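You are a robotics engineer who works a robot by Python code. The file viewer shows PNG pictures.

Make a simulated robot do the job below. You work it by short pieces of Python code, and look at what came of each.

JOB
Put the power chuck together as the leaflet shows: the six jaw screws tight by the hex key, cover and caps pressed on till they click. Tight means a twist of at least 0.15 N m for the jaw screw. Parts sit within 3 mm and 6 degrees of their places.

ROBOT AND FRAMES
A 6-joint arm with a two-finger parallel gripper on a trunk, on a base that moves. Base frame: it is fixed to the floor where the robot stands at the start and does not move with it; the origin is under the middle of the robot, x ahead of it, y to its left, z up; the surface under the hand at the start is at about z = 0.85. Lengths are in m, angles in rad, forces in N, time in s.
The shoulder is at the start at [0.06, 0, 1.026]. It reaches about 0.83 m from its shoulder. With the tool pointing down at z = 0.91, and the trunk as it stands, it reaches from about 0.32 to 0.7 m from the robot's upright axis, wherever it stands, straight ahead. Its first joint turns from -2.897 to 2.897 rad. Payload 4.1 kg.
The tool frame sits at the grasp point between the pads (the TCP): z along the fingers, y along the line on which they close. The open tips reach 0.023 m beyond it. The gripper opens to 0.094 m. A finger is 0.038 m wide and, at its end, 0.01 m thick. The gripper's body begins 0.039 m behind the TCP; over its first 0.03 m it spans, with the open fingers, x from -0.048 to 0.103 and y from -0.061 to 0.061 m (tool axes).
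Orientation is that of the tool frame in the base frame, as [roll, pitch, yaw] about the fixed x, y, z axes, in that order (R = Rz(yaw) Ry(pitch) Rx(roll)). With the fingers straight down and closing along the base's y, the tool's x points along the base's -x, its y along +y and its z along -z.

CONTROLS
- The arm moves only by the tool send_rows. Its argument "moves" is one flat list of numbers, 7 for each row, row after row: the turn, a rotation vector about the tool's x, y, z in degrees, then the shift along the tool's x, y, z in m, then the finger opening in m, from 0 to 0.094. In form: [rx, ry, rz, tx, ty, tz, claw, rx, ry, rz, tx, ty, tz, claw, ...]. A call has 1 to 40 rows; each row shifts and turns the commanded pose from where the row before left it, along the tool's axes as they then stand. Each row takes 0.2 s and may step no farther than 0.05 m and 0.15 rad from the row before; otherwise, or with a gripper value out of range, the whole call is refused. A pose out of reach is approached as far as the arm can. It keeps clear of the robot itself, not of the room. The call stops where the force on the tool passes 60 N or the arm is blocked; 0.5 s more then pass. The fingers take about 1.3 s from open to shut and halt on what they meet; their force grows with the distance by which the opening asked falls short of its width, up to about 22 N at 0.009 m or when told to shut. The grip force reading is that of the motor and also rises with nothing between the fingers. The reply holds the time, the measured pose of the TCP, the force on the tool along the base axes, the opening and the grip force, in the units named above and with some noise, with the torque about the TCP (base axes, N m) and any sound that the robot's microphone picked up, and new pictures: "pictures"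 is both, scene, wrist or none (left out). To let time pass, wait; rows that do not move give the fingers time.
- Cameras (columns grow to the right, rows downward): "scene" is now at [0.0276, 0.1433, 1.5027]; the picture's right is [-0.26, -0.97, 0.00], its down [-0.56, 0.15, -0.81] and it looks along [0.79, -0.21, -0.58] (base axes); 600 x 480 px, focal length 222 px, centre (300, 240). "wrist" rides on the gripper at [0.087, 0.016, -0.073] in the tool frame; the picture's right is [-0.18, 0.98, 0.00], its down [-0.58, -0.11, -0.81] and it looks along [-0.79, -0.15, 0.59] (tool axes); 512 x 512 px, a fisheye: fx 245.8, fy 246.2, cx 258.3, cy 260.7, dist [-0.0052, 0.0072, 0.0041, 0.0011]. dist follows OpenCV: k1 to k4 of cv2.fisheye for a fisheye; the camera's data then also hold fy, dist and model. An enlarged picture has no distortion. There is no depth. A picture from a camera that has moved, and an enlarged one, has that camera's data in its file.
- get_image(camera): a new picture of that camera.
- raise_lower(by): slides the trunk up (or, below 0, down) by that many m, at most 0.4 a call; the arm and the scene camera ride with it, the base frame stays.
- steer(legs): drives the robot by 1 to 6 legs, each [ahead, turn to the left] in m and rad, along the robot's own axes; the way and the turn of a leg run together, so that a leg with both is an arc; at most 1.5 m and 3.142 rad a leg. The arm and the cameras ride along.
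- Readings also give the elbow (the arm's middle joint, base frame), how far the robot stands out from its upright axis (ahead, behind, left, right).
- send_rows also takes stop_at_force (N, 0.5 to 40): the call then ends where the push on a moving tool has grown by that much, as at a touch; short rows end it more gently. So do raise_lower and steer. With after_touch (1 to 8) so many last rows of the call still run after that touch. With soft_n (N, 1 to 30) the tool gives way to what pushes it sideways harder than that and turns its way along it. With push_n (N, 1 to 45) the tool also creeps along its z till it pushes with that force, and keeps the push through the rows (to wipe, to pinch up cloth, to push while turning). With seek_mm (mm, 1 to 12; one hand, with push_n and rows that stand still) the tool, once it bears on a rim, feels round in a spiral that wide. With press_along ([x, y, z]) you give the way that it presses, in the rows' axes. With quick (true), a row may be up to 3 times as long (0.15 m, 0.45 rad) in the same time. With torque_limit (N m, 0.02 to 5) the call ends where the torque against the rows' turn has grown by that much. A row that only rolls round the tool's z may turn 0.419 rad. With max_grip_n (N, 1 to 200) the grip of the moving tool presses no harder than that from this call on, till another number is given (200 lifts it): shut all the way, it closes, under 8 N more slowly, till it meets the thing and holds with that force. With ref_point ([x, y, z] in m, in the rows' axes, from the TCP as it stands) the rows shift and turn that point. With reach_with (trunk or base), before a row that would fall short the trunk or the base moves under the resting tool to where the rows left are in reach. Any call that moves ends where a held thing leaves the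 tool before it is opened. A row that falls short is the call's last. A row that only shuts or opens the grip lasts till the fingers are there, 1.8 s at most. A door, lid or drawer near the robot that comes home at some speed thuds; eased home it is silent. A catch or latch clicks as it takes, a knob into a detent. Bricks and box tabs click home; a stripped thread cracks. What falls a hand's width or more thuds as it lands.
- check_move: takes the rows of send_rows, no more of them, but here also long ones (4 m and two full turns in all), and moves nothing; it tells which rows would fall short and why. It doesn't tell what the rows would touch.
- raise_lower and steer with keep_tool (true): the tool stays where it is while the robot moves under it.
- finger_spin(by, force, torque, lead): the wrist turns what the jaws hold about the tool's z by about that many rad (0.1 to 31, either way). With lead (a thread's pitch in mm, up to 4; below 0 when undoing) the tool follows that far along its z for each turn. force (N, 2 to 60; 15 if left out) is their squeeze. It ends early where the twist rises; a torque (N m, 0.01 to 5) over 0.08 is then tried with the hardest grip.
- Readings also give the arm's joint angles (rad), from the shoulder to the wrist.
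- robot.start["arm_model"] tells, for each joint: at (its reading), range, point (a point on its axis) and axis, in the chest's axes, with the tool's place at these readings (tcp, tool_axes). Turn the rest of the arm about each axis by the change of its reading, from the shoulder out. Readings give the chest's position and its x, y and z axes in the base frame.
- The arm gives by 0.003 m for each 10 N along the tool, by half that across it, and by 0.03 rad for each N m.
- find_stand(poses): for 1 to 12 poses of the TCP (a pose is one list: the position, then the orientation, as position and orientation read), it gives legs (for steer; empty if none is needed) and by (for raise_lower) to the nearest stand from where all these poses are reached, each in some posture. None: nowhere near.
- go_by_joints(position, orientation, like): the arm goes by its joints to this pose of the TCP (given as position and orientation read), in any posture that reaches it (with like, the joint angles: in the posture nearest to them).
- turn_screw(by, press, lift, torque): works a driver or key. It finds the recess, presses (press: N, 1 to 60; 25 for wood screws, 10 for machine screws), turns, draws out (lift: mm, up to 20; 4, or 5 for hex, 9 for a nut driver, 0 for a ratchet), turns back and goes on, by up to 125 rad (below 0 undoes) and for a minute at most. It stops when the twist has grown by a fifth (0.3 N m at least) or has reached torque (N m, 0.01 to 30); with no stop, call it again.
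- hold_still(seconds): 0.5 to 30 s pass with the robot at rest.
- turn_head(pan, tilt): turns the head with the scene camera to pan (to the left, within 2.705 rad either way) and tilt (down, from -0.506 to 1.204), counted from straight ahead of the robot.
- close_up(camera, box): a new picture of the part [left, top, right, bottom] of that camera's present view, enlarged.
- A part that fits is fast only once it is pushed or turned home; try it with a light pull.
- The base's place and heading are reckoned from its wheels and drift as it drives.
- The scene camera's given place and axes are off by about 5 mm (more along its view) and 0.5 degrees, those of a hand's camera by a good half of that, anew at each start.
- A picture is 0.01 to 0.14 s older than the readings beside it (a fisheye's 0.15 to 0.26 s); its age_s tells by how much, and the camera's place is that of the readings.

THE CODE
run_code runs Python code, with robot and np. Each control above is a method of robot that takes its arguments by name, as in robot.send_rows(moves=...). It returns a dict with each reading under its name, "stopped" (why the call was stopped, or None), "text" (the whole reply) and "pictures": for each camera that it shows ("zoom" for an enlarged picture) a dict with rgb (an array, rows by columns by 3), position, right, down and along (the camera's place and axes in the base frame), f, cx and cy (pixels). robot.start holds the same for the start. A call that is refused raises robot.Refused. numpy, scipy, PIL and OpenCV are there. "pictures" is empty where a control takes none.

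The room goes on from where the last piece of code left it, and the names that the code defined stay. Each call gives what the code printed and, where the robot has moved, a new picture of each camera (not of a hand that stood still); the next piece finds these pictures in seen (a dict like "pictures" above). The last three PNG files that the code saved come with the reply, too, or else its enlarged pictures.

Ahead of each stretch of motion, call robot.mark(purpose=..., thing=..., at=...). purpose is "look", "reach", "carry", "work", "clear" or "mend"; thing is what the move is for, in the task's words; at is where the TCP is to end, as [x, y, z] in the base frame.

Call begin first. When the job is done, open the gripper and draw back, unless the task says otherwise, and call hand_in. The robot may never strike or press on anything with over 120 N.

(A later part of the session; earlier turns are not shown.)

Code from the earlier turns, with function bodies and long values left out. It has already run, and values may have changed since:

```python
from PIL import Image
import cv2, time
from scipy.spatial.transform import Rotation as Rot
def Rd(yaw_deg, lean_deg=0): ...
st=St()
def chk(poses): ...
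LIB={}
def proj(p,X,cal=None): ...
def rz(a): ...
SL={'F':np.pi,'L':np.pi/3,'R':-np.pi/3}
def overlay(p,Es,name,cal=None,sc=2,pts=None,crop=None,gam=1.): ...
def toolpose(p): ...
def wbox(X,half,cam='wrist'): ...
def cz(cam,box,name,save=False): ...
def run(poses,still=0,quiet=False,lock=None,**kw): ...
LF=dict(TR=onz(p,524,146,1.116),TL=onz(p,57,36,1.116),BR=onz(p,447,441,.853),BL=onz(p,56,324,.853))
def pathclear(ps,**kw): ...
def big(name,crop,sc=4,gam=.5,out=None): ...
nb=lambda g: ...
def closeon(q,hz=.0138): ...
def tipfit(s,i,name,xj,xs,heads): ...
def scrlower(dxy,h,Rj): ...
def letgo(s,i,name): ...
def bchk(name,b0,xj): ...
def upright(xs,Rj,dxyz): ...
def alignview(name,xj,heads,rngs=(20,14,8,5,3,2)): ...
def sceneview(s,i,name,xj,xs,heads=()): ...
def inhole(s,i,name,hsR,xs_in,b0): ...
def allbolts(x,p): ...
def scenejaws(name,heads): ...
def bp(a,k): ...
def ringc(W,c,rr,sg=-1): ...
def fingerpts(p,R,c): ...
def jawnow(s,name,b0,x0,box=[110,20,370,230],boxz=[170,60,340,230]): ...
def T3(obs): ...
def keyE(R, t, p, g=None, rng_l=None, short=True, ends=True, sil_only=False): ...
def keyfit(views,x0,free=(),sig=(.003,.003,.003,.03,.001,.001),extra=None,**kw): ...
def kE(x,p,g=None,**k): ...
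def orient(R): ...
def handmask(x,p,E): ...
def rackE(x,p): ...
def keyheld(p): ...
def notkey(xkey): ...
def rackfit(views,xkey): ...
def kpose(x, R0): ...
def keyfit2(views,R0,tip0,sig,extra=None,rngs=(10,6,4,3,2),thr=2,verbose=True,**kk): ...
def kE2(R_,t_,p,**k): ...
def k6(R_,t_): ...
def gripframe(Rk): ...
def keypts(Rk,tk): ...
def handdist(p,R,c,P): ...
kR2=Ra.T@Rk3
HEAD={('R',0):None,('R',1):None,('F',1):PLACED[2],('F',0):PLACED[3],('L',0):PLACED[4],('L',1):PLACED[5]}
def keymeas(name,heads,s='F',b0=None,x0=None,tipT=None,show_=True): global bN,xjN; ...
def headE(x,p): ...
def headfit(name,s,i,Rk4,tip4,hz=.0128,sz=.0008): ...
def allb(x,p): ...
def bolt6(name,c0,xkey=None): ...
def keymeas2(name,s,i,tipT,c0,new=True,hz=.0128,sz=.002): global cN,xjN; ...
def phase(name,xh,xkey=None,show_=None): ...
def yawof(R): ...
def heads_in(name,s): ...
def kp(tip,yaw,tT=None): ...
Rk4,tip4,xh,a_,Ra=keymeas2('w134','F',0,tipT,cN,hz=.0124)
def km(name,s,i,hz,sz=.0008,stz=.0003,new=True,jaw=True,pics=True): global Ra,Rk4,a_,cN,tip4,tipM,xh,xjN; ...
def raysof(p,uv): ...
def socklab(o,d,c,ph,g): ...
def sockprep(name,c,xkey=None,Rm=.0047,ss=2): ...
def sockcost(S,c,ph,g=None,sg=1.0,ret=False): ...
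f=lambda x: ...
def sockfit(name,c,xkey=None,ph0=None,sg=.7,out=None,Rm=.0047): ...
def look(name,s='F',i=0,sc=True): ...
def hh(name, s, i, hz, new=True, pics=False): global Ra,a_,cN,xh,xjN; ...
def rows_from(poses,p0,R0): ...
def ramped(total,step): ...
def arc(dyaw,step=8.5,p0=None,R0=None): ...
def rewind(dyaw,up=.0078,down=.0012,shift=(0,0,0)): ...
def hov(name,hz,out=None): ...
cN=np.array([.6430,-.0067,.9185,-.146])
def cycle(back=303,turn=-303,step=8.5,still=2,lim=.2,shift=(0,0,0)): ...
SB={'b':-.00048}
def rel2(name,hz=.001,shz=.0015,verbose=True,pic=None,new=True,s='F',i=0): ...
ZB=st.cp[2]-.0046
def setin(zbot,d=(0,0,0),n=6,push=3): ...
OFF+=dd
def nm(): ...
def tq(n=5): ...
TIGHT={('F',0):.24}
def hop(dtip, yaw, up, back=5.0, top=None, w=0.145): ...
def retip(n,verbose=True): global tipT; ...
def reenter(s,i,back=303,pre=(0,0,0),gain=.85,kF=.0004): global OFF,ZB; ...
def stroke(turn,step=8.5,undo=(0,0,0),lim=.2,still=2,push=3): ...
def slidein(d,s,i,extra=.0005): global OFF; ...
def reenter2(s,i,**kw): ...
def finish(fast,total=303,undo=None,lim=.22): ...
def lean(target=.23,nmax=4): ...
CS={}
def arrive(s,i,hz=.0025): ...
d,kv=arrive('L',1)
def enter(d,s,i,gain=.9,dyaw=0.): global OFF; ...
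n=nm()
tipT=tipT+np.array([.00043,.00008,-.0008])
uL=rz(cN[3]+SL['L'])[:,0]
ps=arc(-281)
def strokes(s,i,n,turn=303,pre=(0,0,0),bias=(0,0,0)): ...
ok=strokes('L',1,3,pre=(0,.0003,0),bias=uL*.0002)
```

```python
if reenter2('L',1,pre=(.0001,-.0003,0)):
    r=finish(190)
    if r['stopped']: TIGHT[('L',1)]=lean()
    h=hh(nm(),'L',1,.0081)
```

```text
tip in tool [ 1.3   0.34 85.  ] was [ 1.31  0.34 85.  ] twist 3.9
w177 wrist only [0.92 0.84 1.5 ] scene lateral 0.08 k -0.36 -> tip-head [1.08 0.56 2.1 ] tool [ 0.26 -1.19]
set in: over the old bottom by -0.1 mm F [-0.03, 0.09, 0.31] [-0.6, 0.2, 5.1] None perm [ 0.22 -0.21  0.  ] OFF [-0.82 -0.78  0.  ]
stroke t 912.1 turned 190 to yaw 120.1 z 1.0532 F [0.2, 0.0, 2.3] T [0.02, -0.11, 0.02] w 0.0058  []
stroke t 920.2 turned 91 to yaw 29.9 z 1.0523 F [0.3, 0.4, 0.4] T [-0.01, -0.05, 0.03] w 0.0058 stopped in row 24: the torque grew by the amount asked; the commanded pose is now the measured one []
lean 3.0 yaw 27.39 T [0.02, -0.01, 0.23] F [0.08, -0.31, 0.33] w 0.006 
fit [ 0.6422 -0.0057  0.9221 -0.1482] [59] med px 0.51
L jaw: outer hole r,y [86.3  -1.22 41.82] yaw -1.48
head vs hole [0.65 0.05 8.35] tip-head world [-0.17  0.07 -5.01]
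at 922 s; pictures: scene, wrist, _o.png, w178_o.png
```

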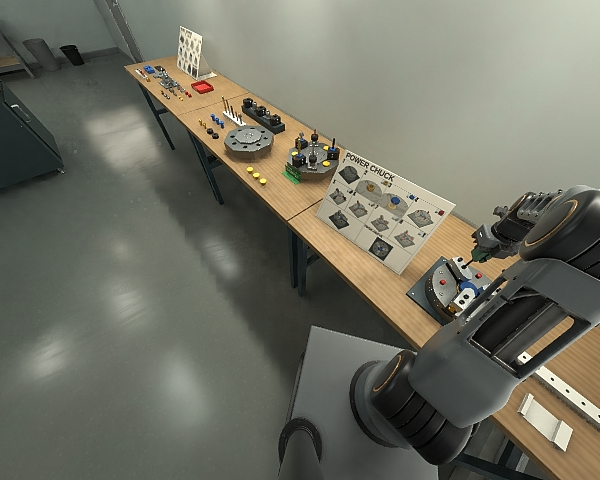

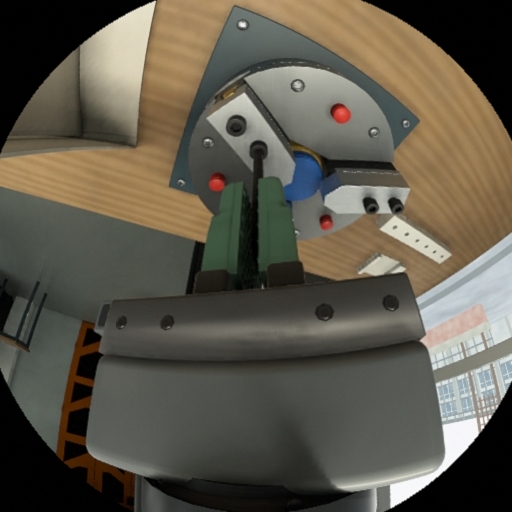

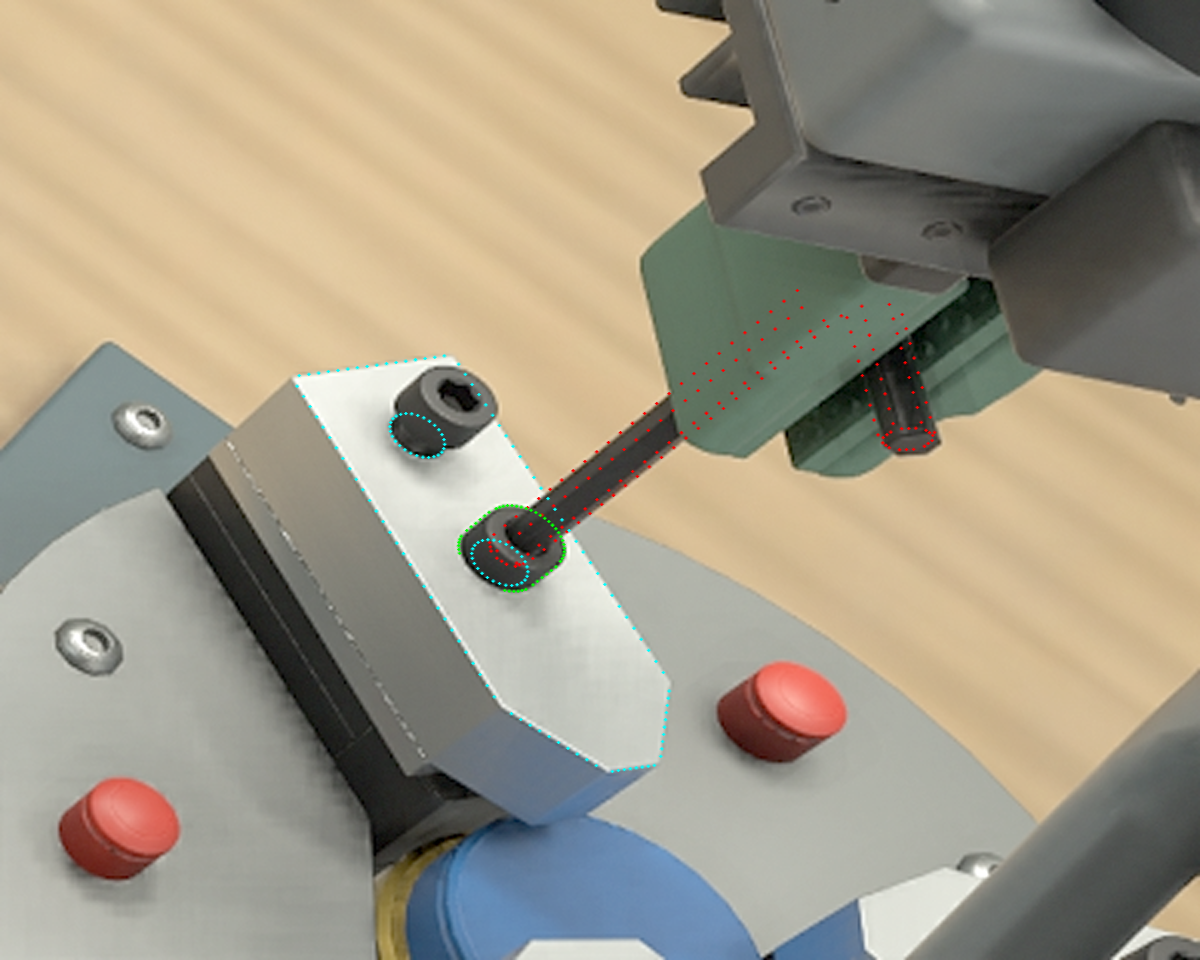

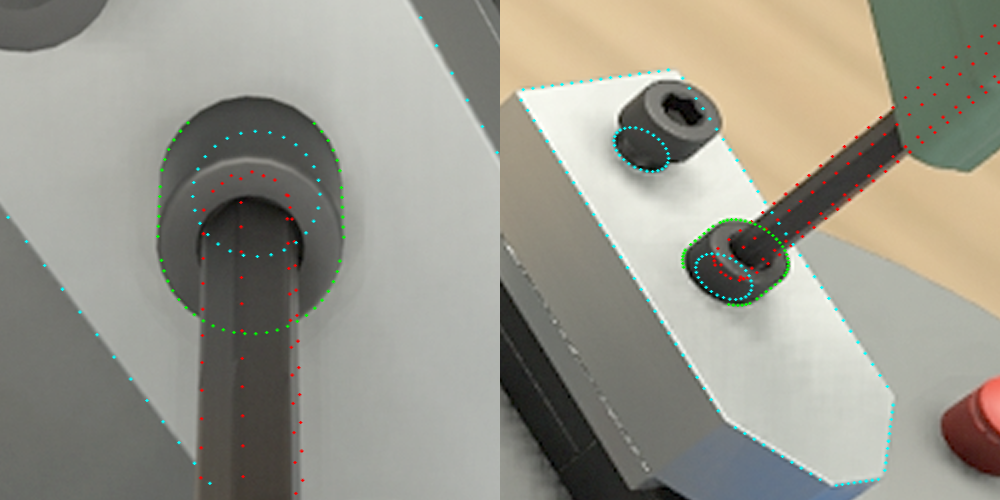

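```python
def hop2(dtip,yaw,up,roll,back=5.,top=None,w=.147):
    ps=arc(back,step=3.);p1,R1=ps[-1][0],ps[-1][1];tip=p1+R1@tipT;U=np.array([0,0,1.])
    ps+=[(p1+U*up*u,R1,0.) for u in (.2,.55,1.)]
    if roll:
        n=int(np.ceil(roll/23.5))+1;sp=np.r_[.5,np.ones(n-2),.65];ps+=[(p1+U*up,R1@rz(-np.radians(roll*u)),0.) for u in np.cumsum(sp)/sp.sum()]
    p2,R2=ps[-1][0],ps[-1][1];t2=p2+R2@tipT;y1=yawof(R1)+roll;goal=tip+np.array(dtip);top=max(up,dtip[2]+.0025) if top is None else top
    dy=yaw-y1;n=max(int(np.ceil(abs(dy)/np.degrees(w)))+1,int(np.linalg.norm(dtip[:2])/.012)+4);tilt=Rot.from_matrix(Rd(y1).T@R2).as_rotvec()
    i=np.arange(n);sp=np.minimum(1,(n-i)/2.);f=np.cumsum(sp)/sp.sum()
    for u in f:
        R=Rd(y1+dy*u)@Rot.from_rotvec(tilt*(1-u)).as_matrix();s=np.clip((u-.08)/.77,0,1);s=s*s*(3-2*s)
        t=t2+(goal-t2)*s;t[2]=tip[2]+np.interp(u,[0,.25,.8,1],[up,top,top,dtip[2]]);ps.append((t-R@tipT,R,0.))
    return ps
uj=rz(xjN[3])[:,0];print(uj,uL)
dt=np.r_[uj[:2]*.0259,.0046+(.0132-.0082)+.002]
ps=hop2(dt,347.3,.009,200);print(len(ps));chk(ps[:40]);pathclear(ps)
robot.mark(purpose='carry',thing='hex key to the left outer jaw screw',at=[float(v) for v in ps[-1][0]])
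r=run(ps,still=3,pictures='none')
d,kv=arrive('L',0,.002)
```

```text
[0.6423 0.7664 0.    ] [0.6197 0.7848 0.    ]
31
every row is in reach
min clearance (0.03, 'cam') ik err 0.0 end q [ 0.48  0.58  0.    1.57  0.    0.99 -2.93]
t 928.4 p [0.6959 0.0618 1.064 ] yaw 347.38 z-axis [ 0.0048  0.0021 -1.    ] F [0.0, -0.4, 1.0] T [-0.02, 0.03, -0.01] w 0.0054 gf 21.8  
   > mean force: [-0.15, 0.23, -0.14]
   cam-cmd [-0.7 -0.   0.8] tcp-cmd [-0.3 -0.3 -0.2] deg [ 0.12 -0.27  0.08] q [0.485, 0.574, 0.0, 1.574, 0.0, 0.988, -2.934] chest z 1.1533
tip in tool [ 1.29  0.26 85.  ] was [ 1.3   0.34 85.  ] twist 2.2
w179 wrist only [ 0.44 -0.76  2.  ] scene lateral -0.46 k -0.09 -> tip-head [-0.18 -0.48  0.7 ] tool [-0.07  0.51]
w179 socket shift [ 0.04 -0.03] phase 45.3 cost 0.169 worst 0.406
key vertex 49.58397540774172
at 928 s; pictures: scene, wrist, w179_r.png
```

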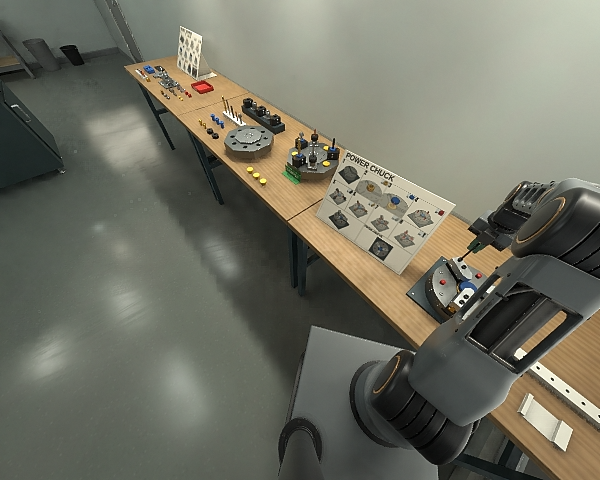

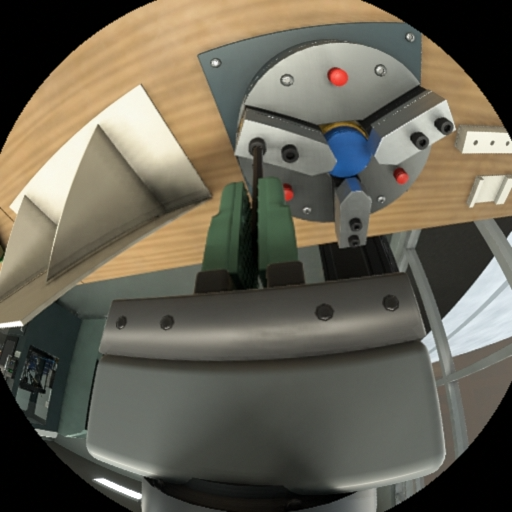

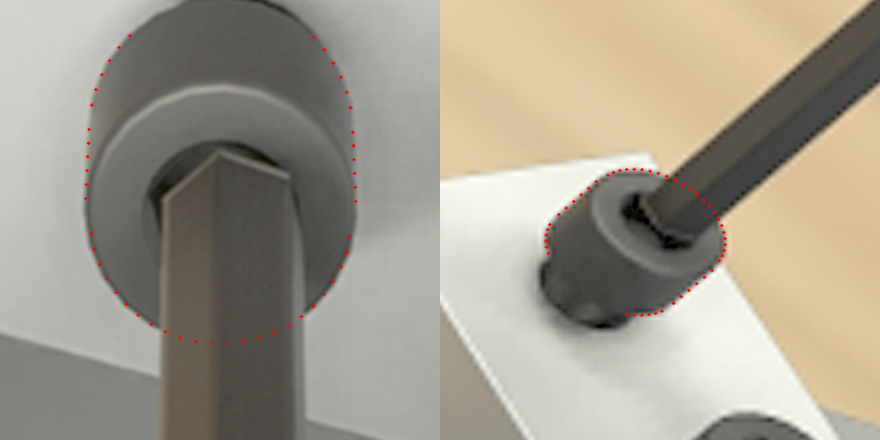

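```python
d,c=rel2('w179',.002,shz=.0002,s='L',i=0,new=False)
robot.mark(purpose='work',thing='left outer jaw screw, turned in by the hex key',at=[float(v) for v in st.cp-d-[0,0,.0046]])
ok=enter(d,'L',0,dyaw=-.5)
if ok:
    ps=arc(-243);pathclear(ps)
    r=stroke(-243,lim=.15)
    h=hh(nm(),'L',0,.0123)
```

```text
w179 wrist only [ 0.44 -0.76  2.  ] scene lateral -0.46 k -0.09 -> tip-head [ 0.39 -0.74  1.9 ] tool [0.55 0.63]
set in: z 1.0572 over the bottom by -0.3 mm F [0.06, 0.22, 0.83] [-0.1, -0.4, 3.5] None
w180 wrist only [ 0.    0.07 -4.6 ] scene lateral -0.20 k -0.10 -> tip-head [ 0.    0.07 -4.6 ] tool [-0.03 -0.06]
min clearance (0.03, 'cam') ik err 0.0 end q [0.49 0.59 0.   1.57 0.   0.98 1.32]
stroke t 936.8 turned 243 to yaw 103.7 z 1.0562 F [-0.39, 2.19, 3.44] T [0.17, 0.0, 0.04] w 0.0054  []
fit [ 0.6424 -0.008   0.9189 -0.1427] [62] med px 0.27
L jaw: outer hole r,y [87.27 -0.36 44.14] yaw -1.61
head vs hole [ 0.51 -0.05 12.51] tip-head world [ 0.04  0.1  -4.38]
at 937 s; pictures: scene, wrist, w180_r.png, _o.png, w181_o.png
```

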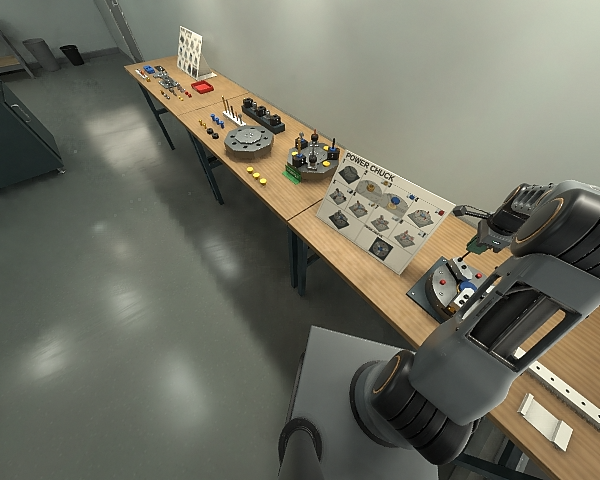

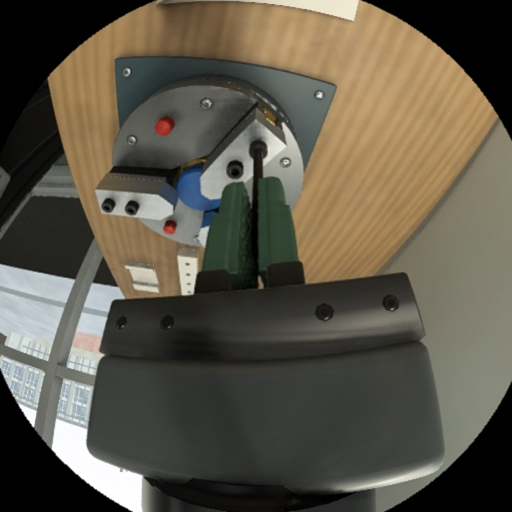

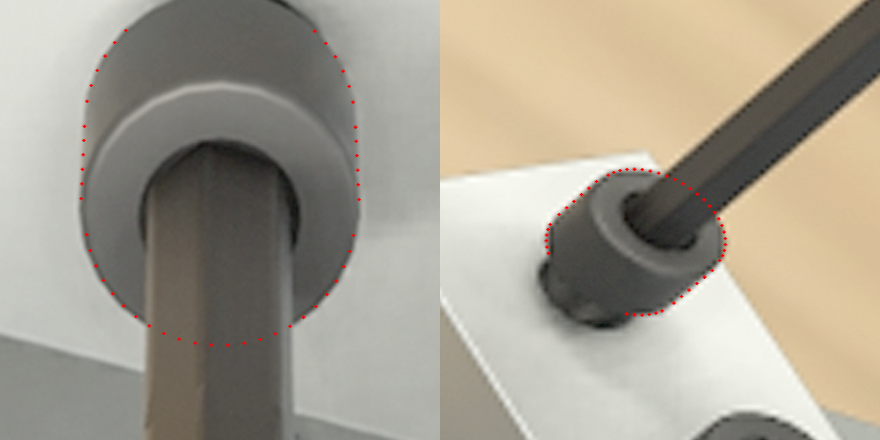

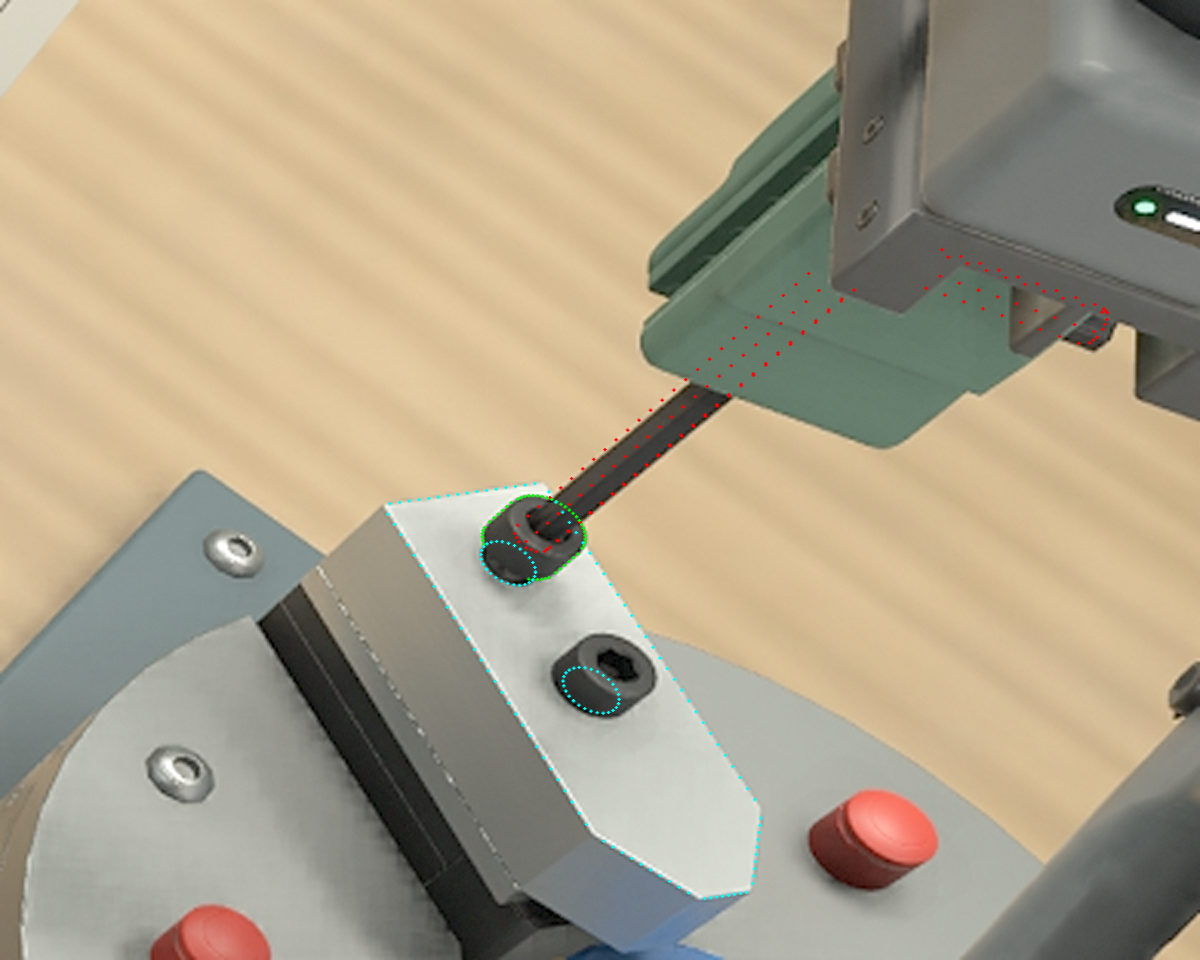

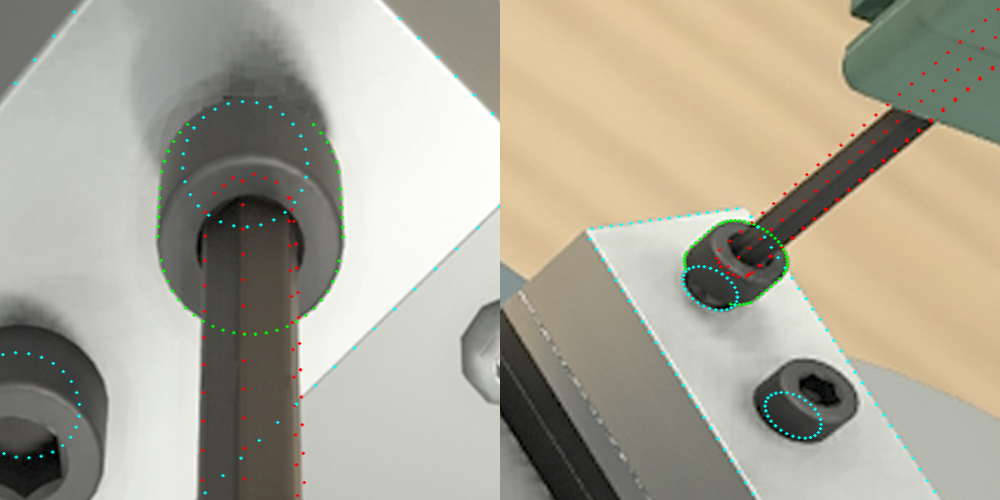

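```python
n=nm();cz('scene',wbox(LF['TR'],24,'scene'),n+'z');q=LIB[n+'z']
B=np.array([[x,y,z] for x in (.07,.108) for y in (-.002,.034) for z in (-.115,-.056)])@st.R.T+st.cp
im=q['rgb'].copy()
for u,v in proj(q,B): cv2.circle(im,(int(u),int(v)),3,(255,0,0),-1)
Image.fromarray(im).save(n+'_lf.png')
```

```text
at 937 s; pictures: w182_lf.png
```

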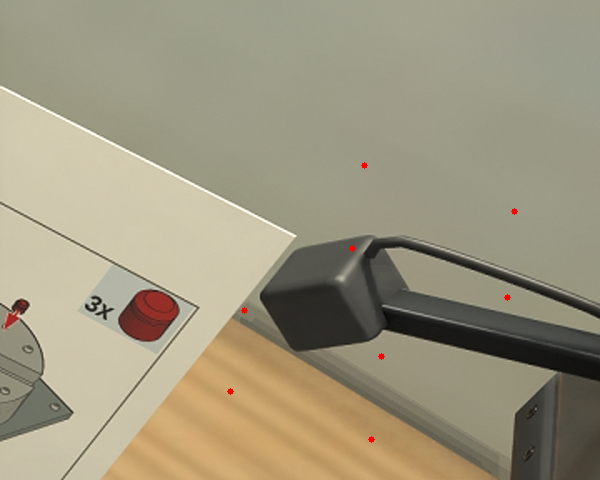

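```python
_rel2=rel2
def reenter(s,i,back=303,pre=(0,0,0),gain=.85,kF=.0004,shz=None):
    global OFF,ZB
    F=np.array(st.r.get('mean force') or [0,0,0.]);perm=np.r_[np.clip(F[:2]*kF,-.0008,.0008),0]
    ZB=st.cp[2];OFF=np.array(pre,float)
    r=run(rewind(back,up=.0088,down=.0016,shift=OFF+perm),still=2,pictures='none',quiet=True)
    if r['stopped']: print('STOP',r['stopped']);return False
    n=nm();cz('wrist',[215,105,300,190],n);cz('scene',wbox(HEAD[(s,i)]+[0,0,.003],12,'scene'),n+'z');retip(n,False)
    d,c=rel2(n,.0017,shz=SHZ,s=s,i=i,new=False);dd=np.r_[-d[:2]*gain,0]
    if np.linalg.norm(dd)>.0022: print('too far off');rel2(n,.0015,shz=SHZ,s=s,i=i,new=False,pic=True);return False
    OFF=OFF+dd
    r=run([(st.cp+dd,st.cR,0.),(st.cp+dd-[0,0,.001],st.cR,0.)],still=5,push_n=3,pictures='none',quiet=True)
    gap=st.cp[2]-ZB;print('set in: over the old bottom by %.1f mm'%(gap*1e3),'F',r.get('mean force'),r['stopped'] or '','perm',np.round(perm*1e3,2)[:2],'OFF',np.round(OFF*1e3,2)[:2],'tipT',np.round(tipT*1e3,2))
    if gap>.0024: rel2(nm(),0,shz=.0001,s=s,i=i,pic=True);return False
    return True
def strokes(s,i,n,turn=303,pre=(0,0,0),bias=(0,0,0),ymin=None):
    pre=np.array(pre,float)
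    for k in range(n):
        if not reenter2(s,i,back=turn,pre=pre): print('entry failed');return False
        pre=.5*pre+.5*np.clip(OFF,-.001,.001);PRE[0]=pre
        if ymin is not None: assert yawof(st.cR)-turn>ymin
        r=stroke(-turn,undo=OFF*.7-np.array(bias),lim=.15)
        if r['stopped']: return False
    return True
PRE=[np.zeros(3)];SHZ=.0002
ok=strokes('L',0,4,turn=243,ymin=101)
if ok: h=hh(nm(),'L',0,.0092)
```

```text
w183 wrist only [ 0.19 -0.05  1.7 ] scene lateral 0.04 k -0.10 -> tip-head [ 0.24 -0.07  1.79] tool [ 0.25 -0.  ]
set in: over the old bottom by -0.2 mm F [-0.25, -0.06, 1.59]  perm [-0.16  0.8 ] OFF [-0.2   0.06] tipT [ 1.67  0.29 85.  ]
stroke t 949.0 turned 243 to yaw 103.6 z 1.0549 F [1.0, 0.97, 2.44] T [0.06, -0.08, 0.0] w 0.0054  []
w184 wrist only [-0.52  0.36  1.7 ] scene lateral -0.74 k -0.09 -> tip-head [-0.61  0.4   1.5 ] tool [-0.68 -0.24]
set in: over the old bottom by 0.7 mm F [-0.01, -0.04, 0.25]  perm [0.4  0.39] OFF [ 0.42 -0.31] tipT [ 1.65  0.4  85.  ]
stroke t 961.1 turned 243 to yaw 103.6 z 1.0551 F [0.8, -0.14, 3.26] T [-0.03, 0.0, 0.02] w 0.0054  []
w185 wrist only [0.04 0.59 1.7 ] scene lateral -0.21 k -0.09 -> tip-head [0.04 0.59 1.69] tool [-0.1  -0.59]
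set in: over the old bottom by -0.1 mm F [-0.36, -0.32, 0.24]  perm [ 0.32 -0.06] OFF [ 0.12 -0.64] tipT [ 1.57  0.38 85.  ]
stroke t 973.2 turned 243 to yaw 103.7 z 1.0542 F [0.53, -0.78, 3.36] T [-0.13, -0.01, -0.02] w 0.0054  []
w186 wrist only [-0.63  0.16  1.7 ] scene lateral -0.18 k -0.09 -> tip-head [-0.63  0.16  1.7 ] tool [-0.65 -0.01]
set in: over the old bottom by -0.6 mm F [0.08, -0.6, 0.33]  perm [ 0.21 -0.31] OFF [ 0.68 -0.53] tipT [ 1.51  0.31 85.  ]
stroke t 985.3 turned 243 to yaw 103.6 z 1.0532 F [0.01, -0.27, 2.99] T [-0.03, 0.03, 0.03] w 0.0054  []
fit [ 0.6423 -0.0071  0.9193 -0.1415] [60] med px 0.26
L jaw: outer hole r,y [87.55 -0.08 44.17] yaw -1.28
head vs hole [ 0.54 -0.06  9.25] tip-head world [ 0.14  0.38 -4.54]
at 985 s; pictures: scene, wrist, _o.png, w187_o.png
```

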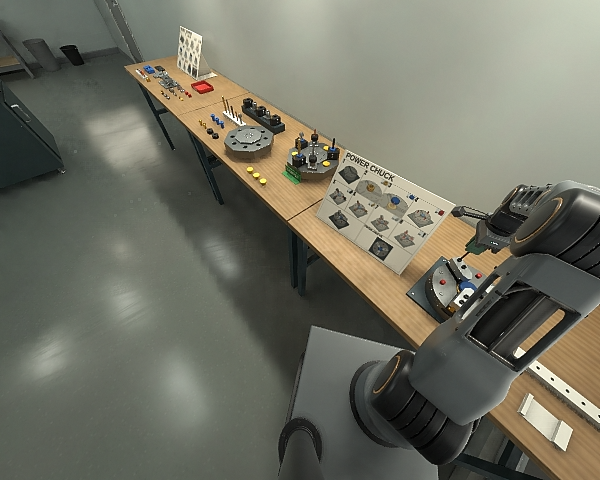

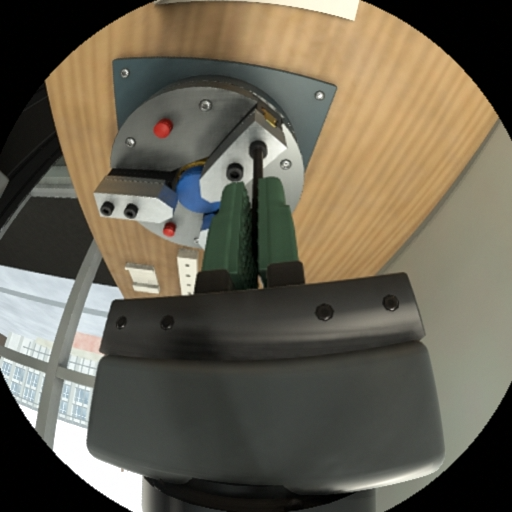

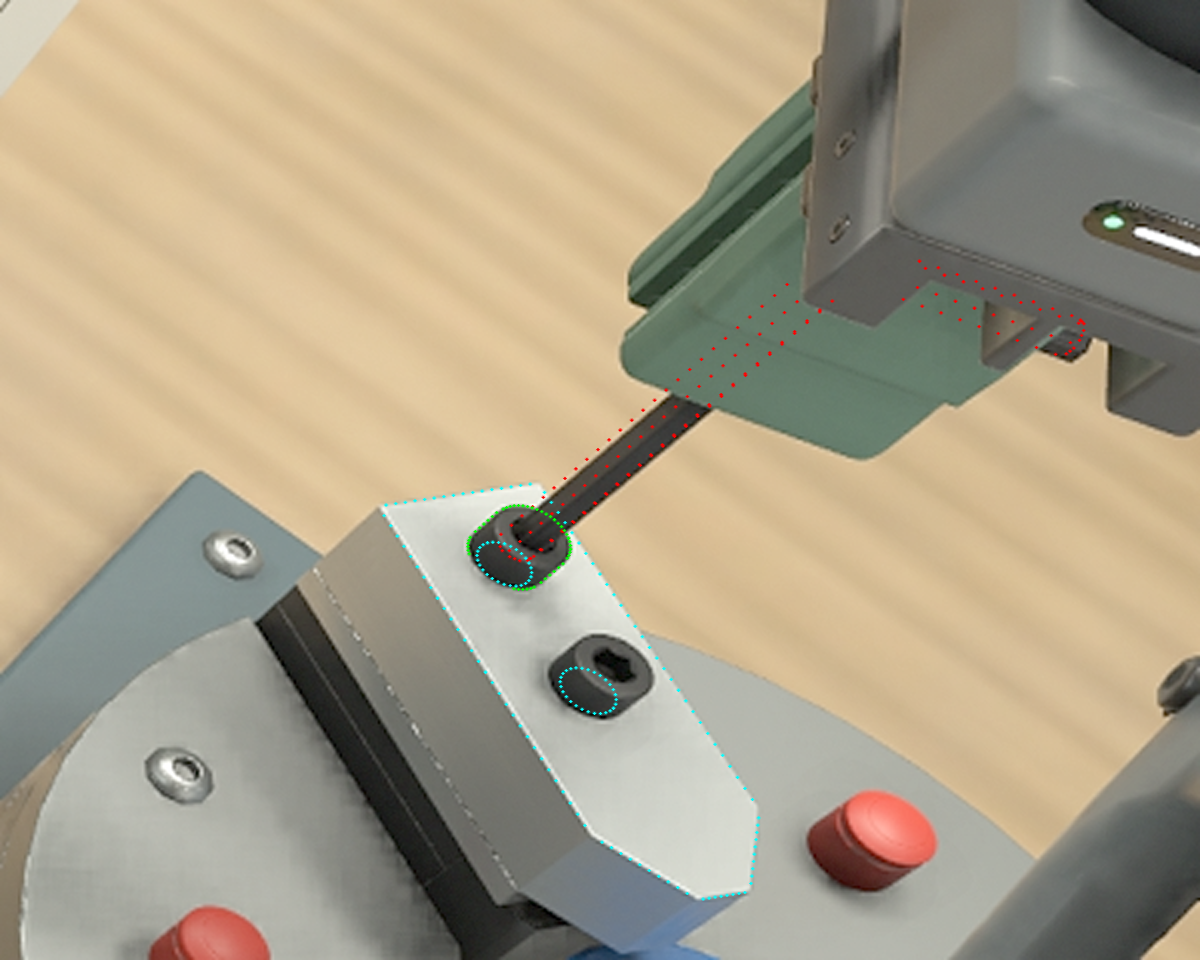

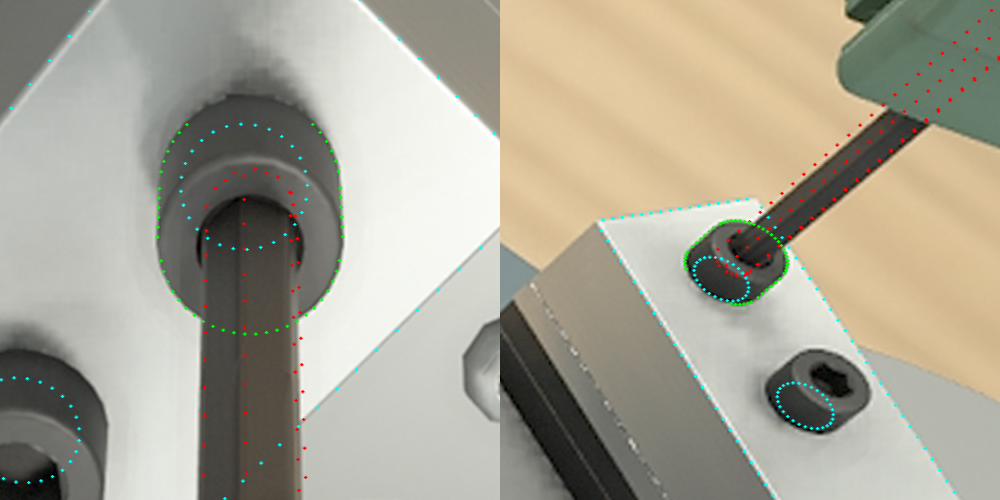

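```python
ok=strokes('L',0,1,turn=183,ymin=101)
if ok and reenter2('L',0,back=123):
    r=finish(35,total=121)
    if r['stopped']: TIGHT[('L',0)]=lean()
    h=hh(nm(),'L',0,.0081)
```

```text
w188 wrist only [0.5  0.13 1.7 ] scene lateral -0.46 k -0.49 -> tip-head [0.48 0.27 1.43] tool [-0.13 -0.54]
set in: over the old bottom by 4.7 mm F [0.19, 0.61, 3.17]  perm [ 0.   -0.11] OFF [-0.41 -0.23] tipT [ 1.55  0.34 85.  ]
w189 wrist only [-0.06  0.94 -0.  ] scene lateral -0.31 k -0.49 -> tip-head [-0.07  0.96 -0.05] tool [-0.94 -0.21]
slid [ 0.1  -1.46  0.  ] over the bottom by 0.4 mm F [-0.16, 1.48, 0.87] [-0.3, 1.6, 2.6] None
stroke t 997.3 turned 183 to yaw 103.6 z 1.0527 F [0.64, 0.77, 3.11] T [0.11, -0.03, 0.02] w 0.0054  []
w190 wrist only [ 0.51 -0.07  1.7 ] scene lateral -0.19 k -0.41 -> tip-head [ 0.51 -0.07  1.7 ] tool [-0.31 -0.42]
set in: over the old bottom by -0.2 mm F [0.01, -0.16, 0.38]  perm [0.26 0.31] OFF [-0.43  0.06] tipT [ 1.11  0.36 85.  ]
stroke t 1003.4 turned 35 to yaw 192.0 z 1.0530 F [-0.5, 0.9, 3.3] T [-0.04, 0.08, 0.05] w 0.0054  []
stroke t 1008.1 turned 47 to yaw 144.9 z 1.0530 F [-0.7, 0.7, 0.6] T [0.02, 0.03, 0.09] w 0.0057 stopped in row 14: the torque grew by the amount asked; the commanded pose is now the measured one []
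lean 3.0 yaw 141.94 T [-0.11, -0.01, 0.24] F [-0.24, 0.78, -0.44] w 0.0057 
fit [ 0.6422 -0.0075  0.9196 -0.1494] [72] med px 0.28
L jaw: outer hole r,y [87.04  0.38 44.29] yaw -1.55
head vs hole [ 0.63 -0.13  8.29] tip-head world [-0.17  0.16 -4.17]
at 1009 s; pictures: scene, wrist, w189_r.png, _o.png, w191_o.png
```

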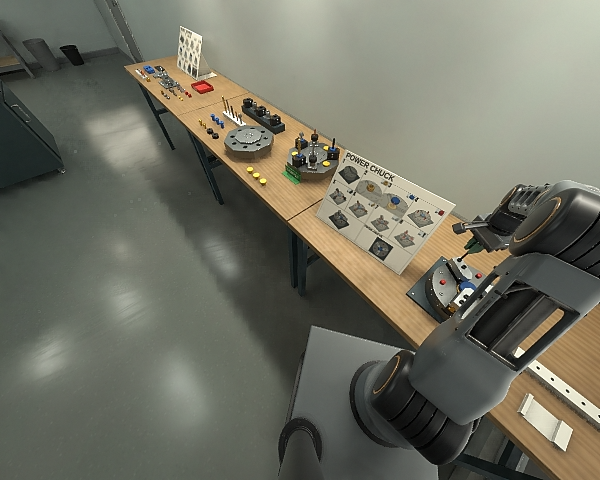

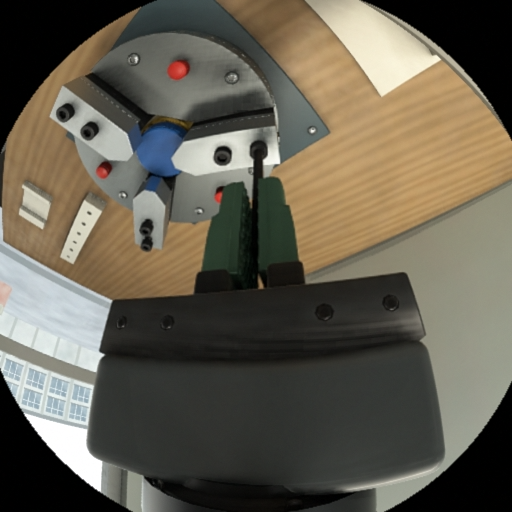

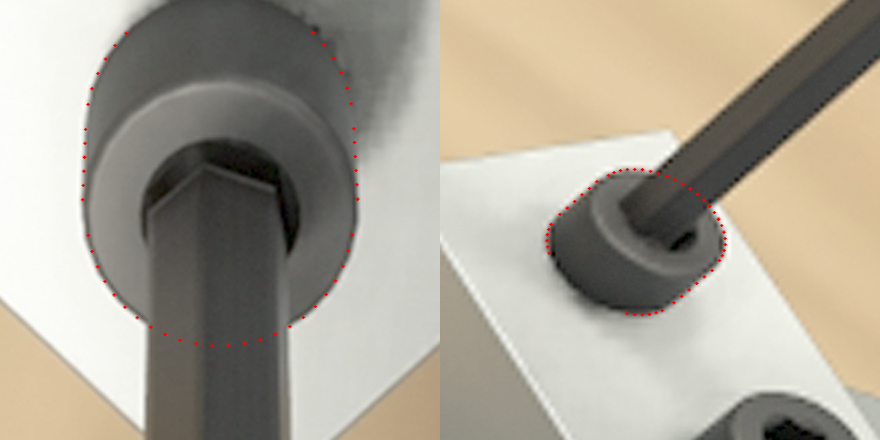

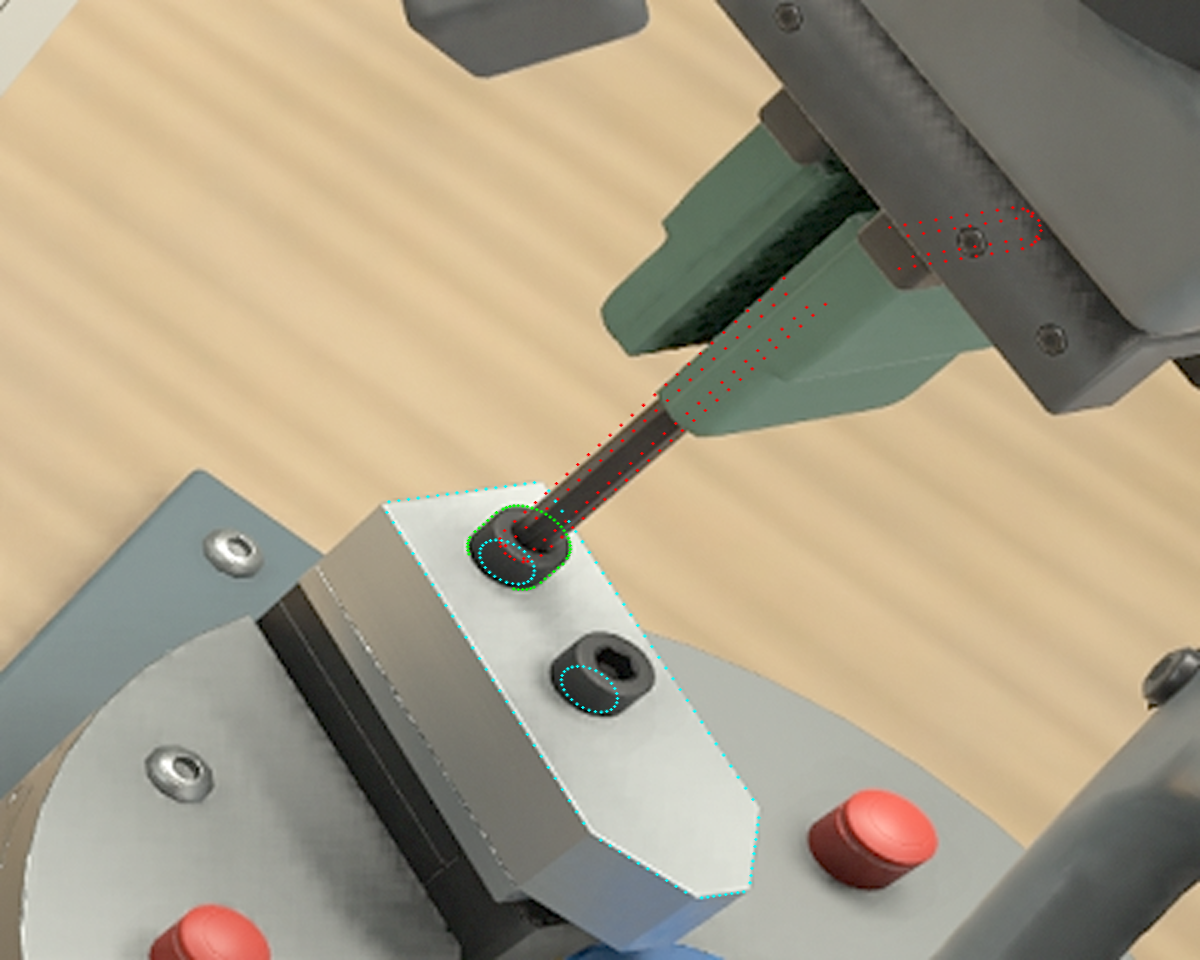

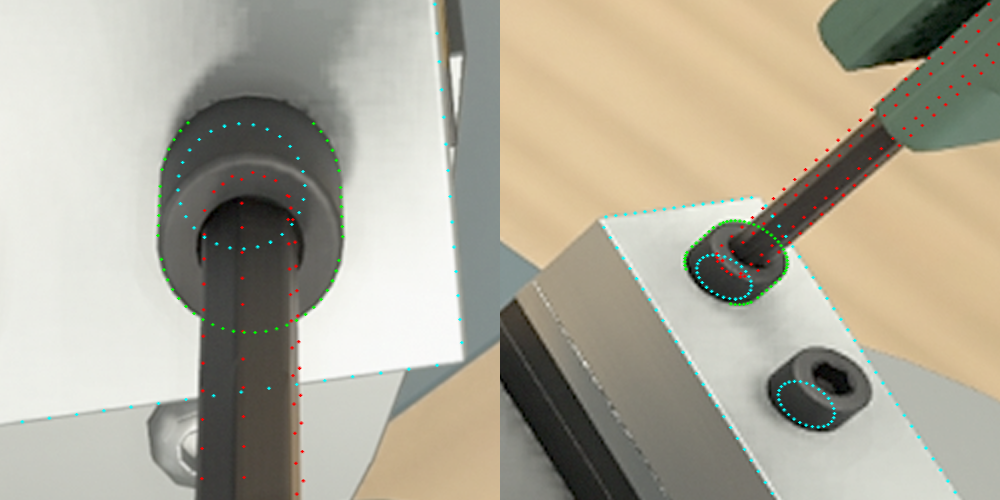

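```python
HEAD[('R',1)]=CS[('R',1)].copy();HEAD[('R',0)]=CS[('R',0)].copy()
dt=np.r_[cN[:2]+[.0215,-.0578]-xh[:2],.0046+(.0129-.0082)+.002];print(dt)
ps=hop(dt,289.3,.009,back=5,top=.019,w=.147);print(len(ps));chk(ps[:40]);pathclear(ps)
robot.mark(purpose='carry',thing='hex key to the right inner jaw screw',at=[float(v) for v in ps[-1][0]])
r=run(ps,still=3,pictures='none')
n=nm();cz('wrist',[215,105,300,190],n);cz('scene',wbox(HEAD[('R',1)]+[0,0,.003],12,'scene'),n+'z');tw=retip(n)
big(n,[150,150,380,380],sc=3,gam=.5,out=n+'_w');big(n+'z',[0,0,600,480],sc=1,gam=.5,out=n+'_s')
```

```text
[-0.033  -0.1265  0.0113]
25
every row is in reach
min clearance (0.053, 'hand') ik err 0.0 end q [ 0.75  0.53  0.    1.64  0.    0.96 -2.18]
t 1015.1 p [ 0.6642 -0.0635  1.0637] yaw 289.05 z-axis [-0.0015  0.0021 -1.    ] F [-0.9, -0.4, 0.1] T [-0.02, -0.01, -0.05] w 0.0056 gf 21.5  
   > mean force: [0.0, 0.07, -0.37]
   cam-cmd [ 1.2 -0.6 -0.7] tcp-cmd [ 1.1  0.8 -1.3] deg [ 0.12  0.09 -0.25] q [0.744, 0.541, 0.0, 1.634, 0.002, 0.97, -2.173] chest z 1.1533
tip in tool [ 1.34  0.29 85.  ] was [ 1.11  0.36 85.  ] twist 5.6
at 1015 s; pictures: scene, wrist, w192_w.png, w192_s.png
```

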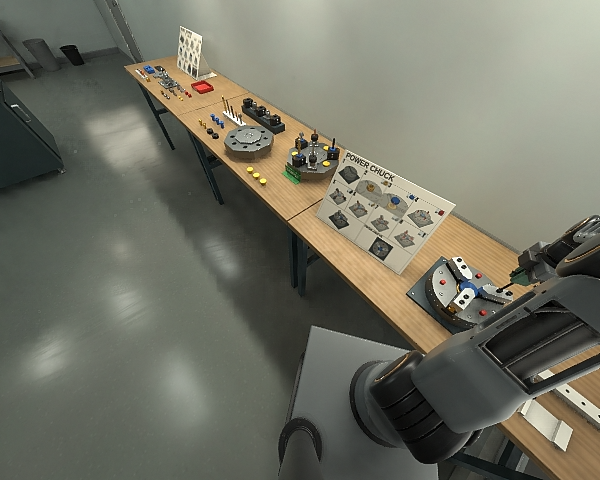

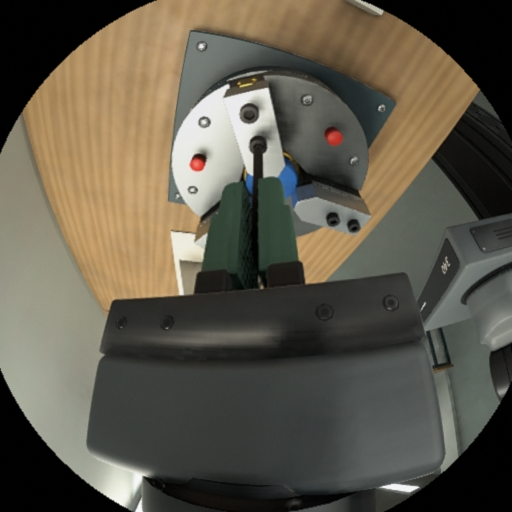

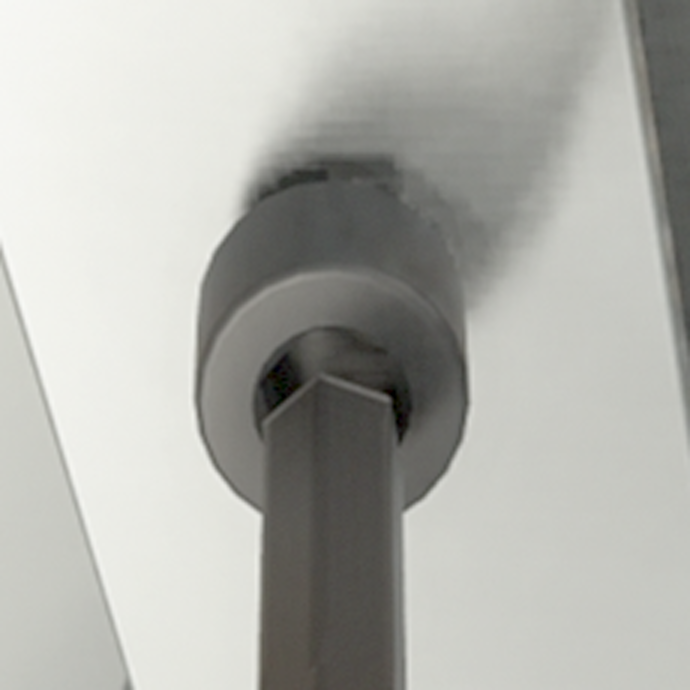

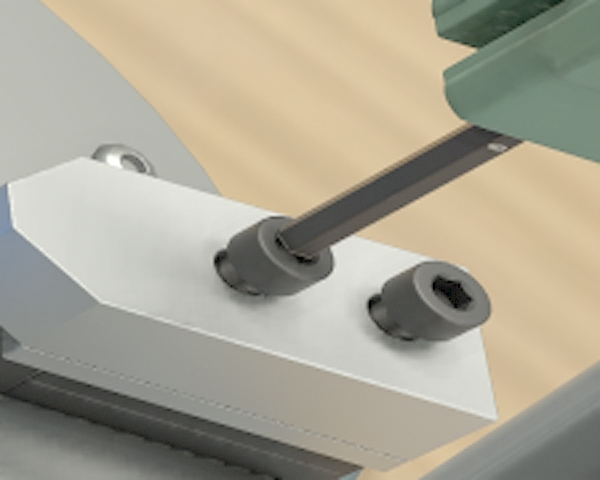

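```python
SB['b']=-.0003
d,c=rel2(n,.002,shz=.0008,s='R',i=1,new=False);p=LIB[n];a,R=toolpose(p);sockfit(n,c,(R@kR2,a+R@tipT))
robot.mark(purpose='work',thing='right inner jaw screw, turned in by the hex key',at=[float(v) for v in st.cp-d-[0,0,.0046]])
ok=enter(d,'R',1,dyaw=-2.)
if ok:
    ps=arc(-292);chk(ps)
    r=stroke(-292,lim=.15)
    h=hh(nm(),'R',1,.012)
```

```text
w192 wrist only [-0.09  0.99  2.  ] scene lateral -0.36 k -0.43 -> tip-head [-0.1   1.05  1.87] tool [-1.03 -0.25]
w192 socket shift [ 0.02 -0.1 ] phase 54.7 cost 0.416 worst 0.591
set in: z 1.0593 over the bottom by 2.1 mm F [-0.21, 0.35, 1.99] [-0.4, 0.5, 2.2] None
w193 wrist only [-0.09  1.47 -4.59] scene lateral 0.93 k -0.46 -> tip-head [-0.08  1.4  -4.46] tool [-1.35 -0.34]
every row is in reach
stroke t 1024.7 turned 292 to yaw 355.0 z 1.0559 F [0.97, -0.59, 2.23] T [-0.04, -0.08, -0.02] w 0.0056  []
fit [ 0.6418 -0.0079  0.9221 -0.1445] [82] med px 0.54
R jaw: outer hole r,y [87.82 -0.02 42.09] yaw -0.23
head vs hole [ 0.72  0.3  11.73] tip-head world [-0.08 -0.1  -4.97]
at 1025 s; pictures: scene, wrist, w193_r.png, _o.png, w194_o.png
```

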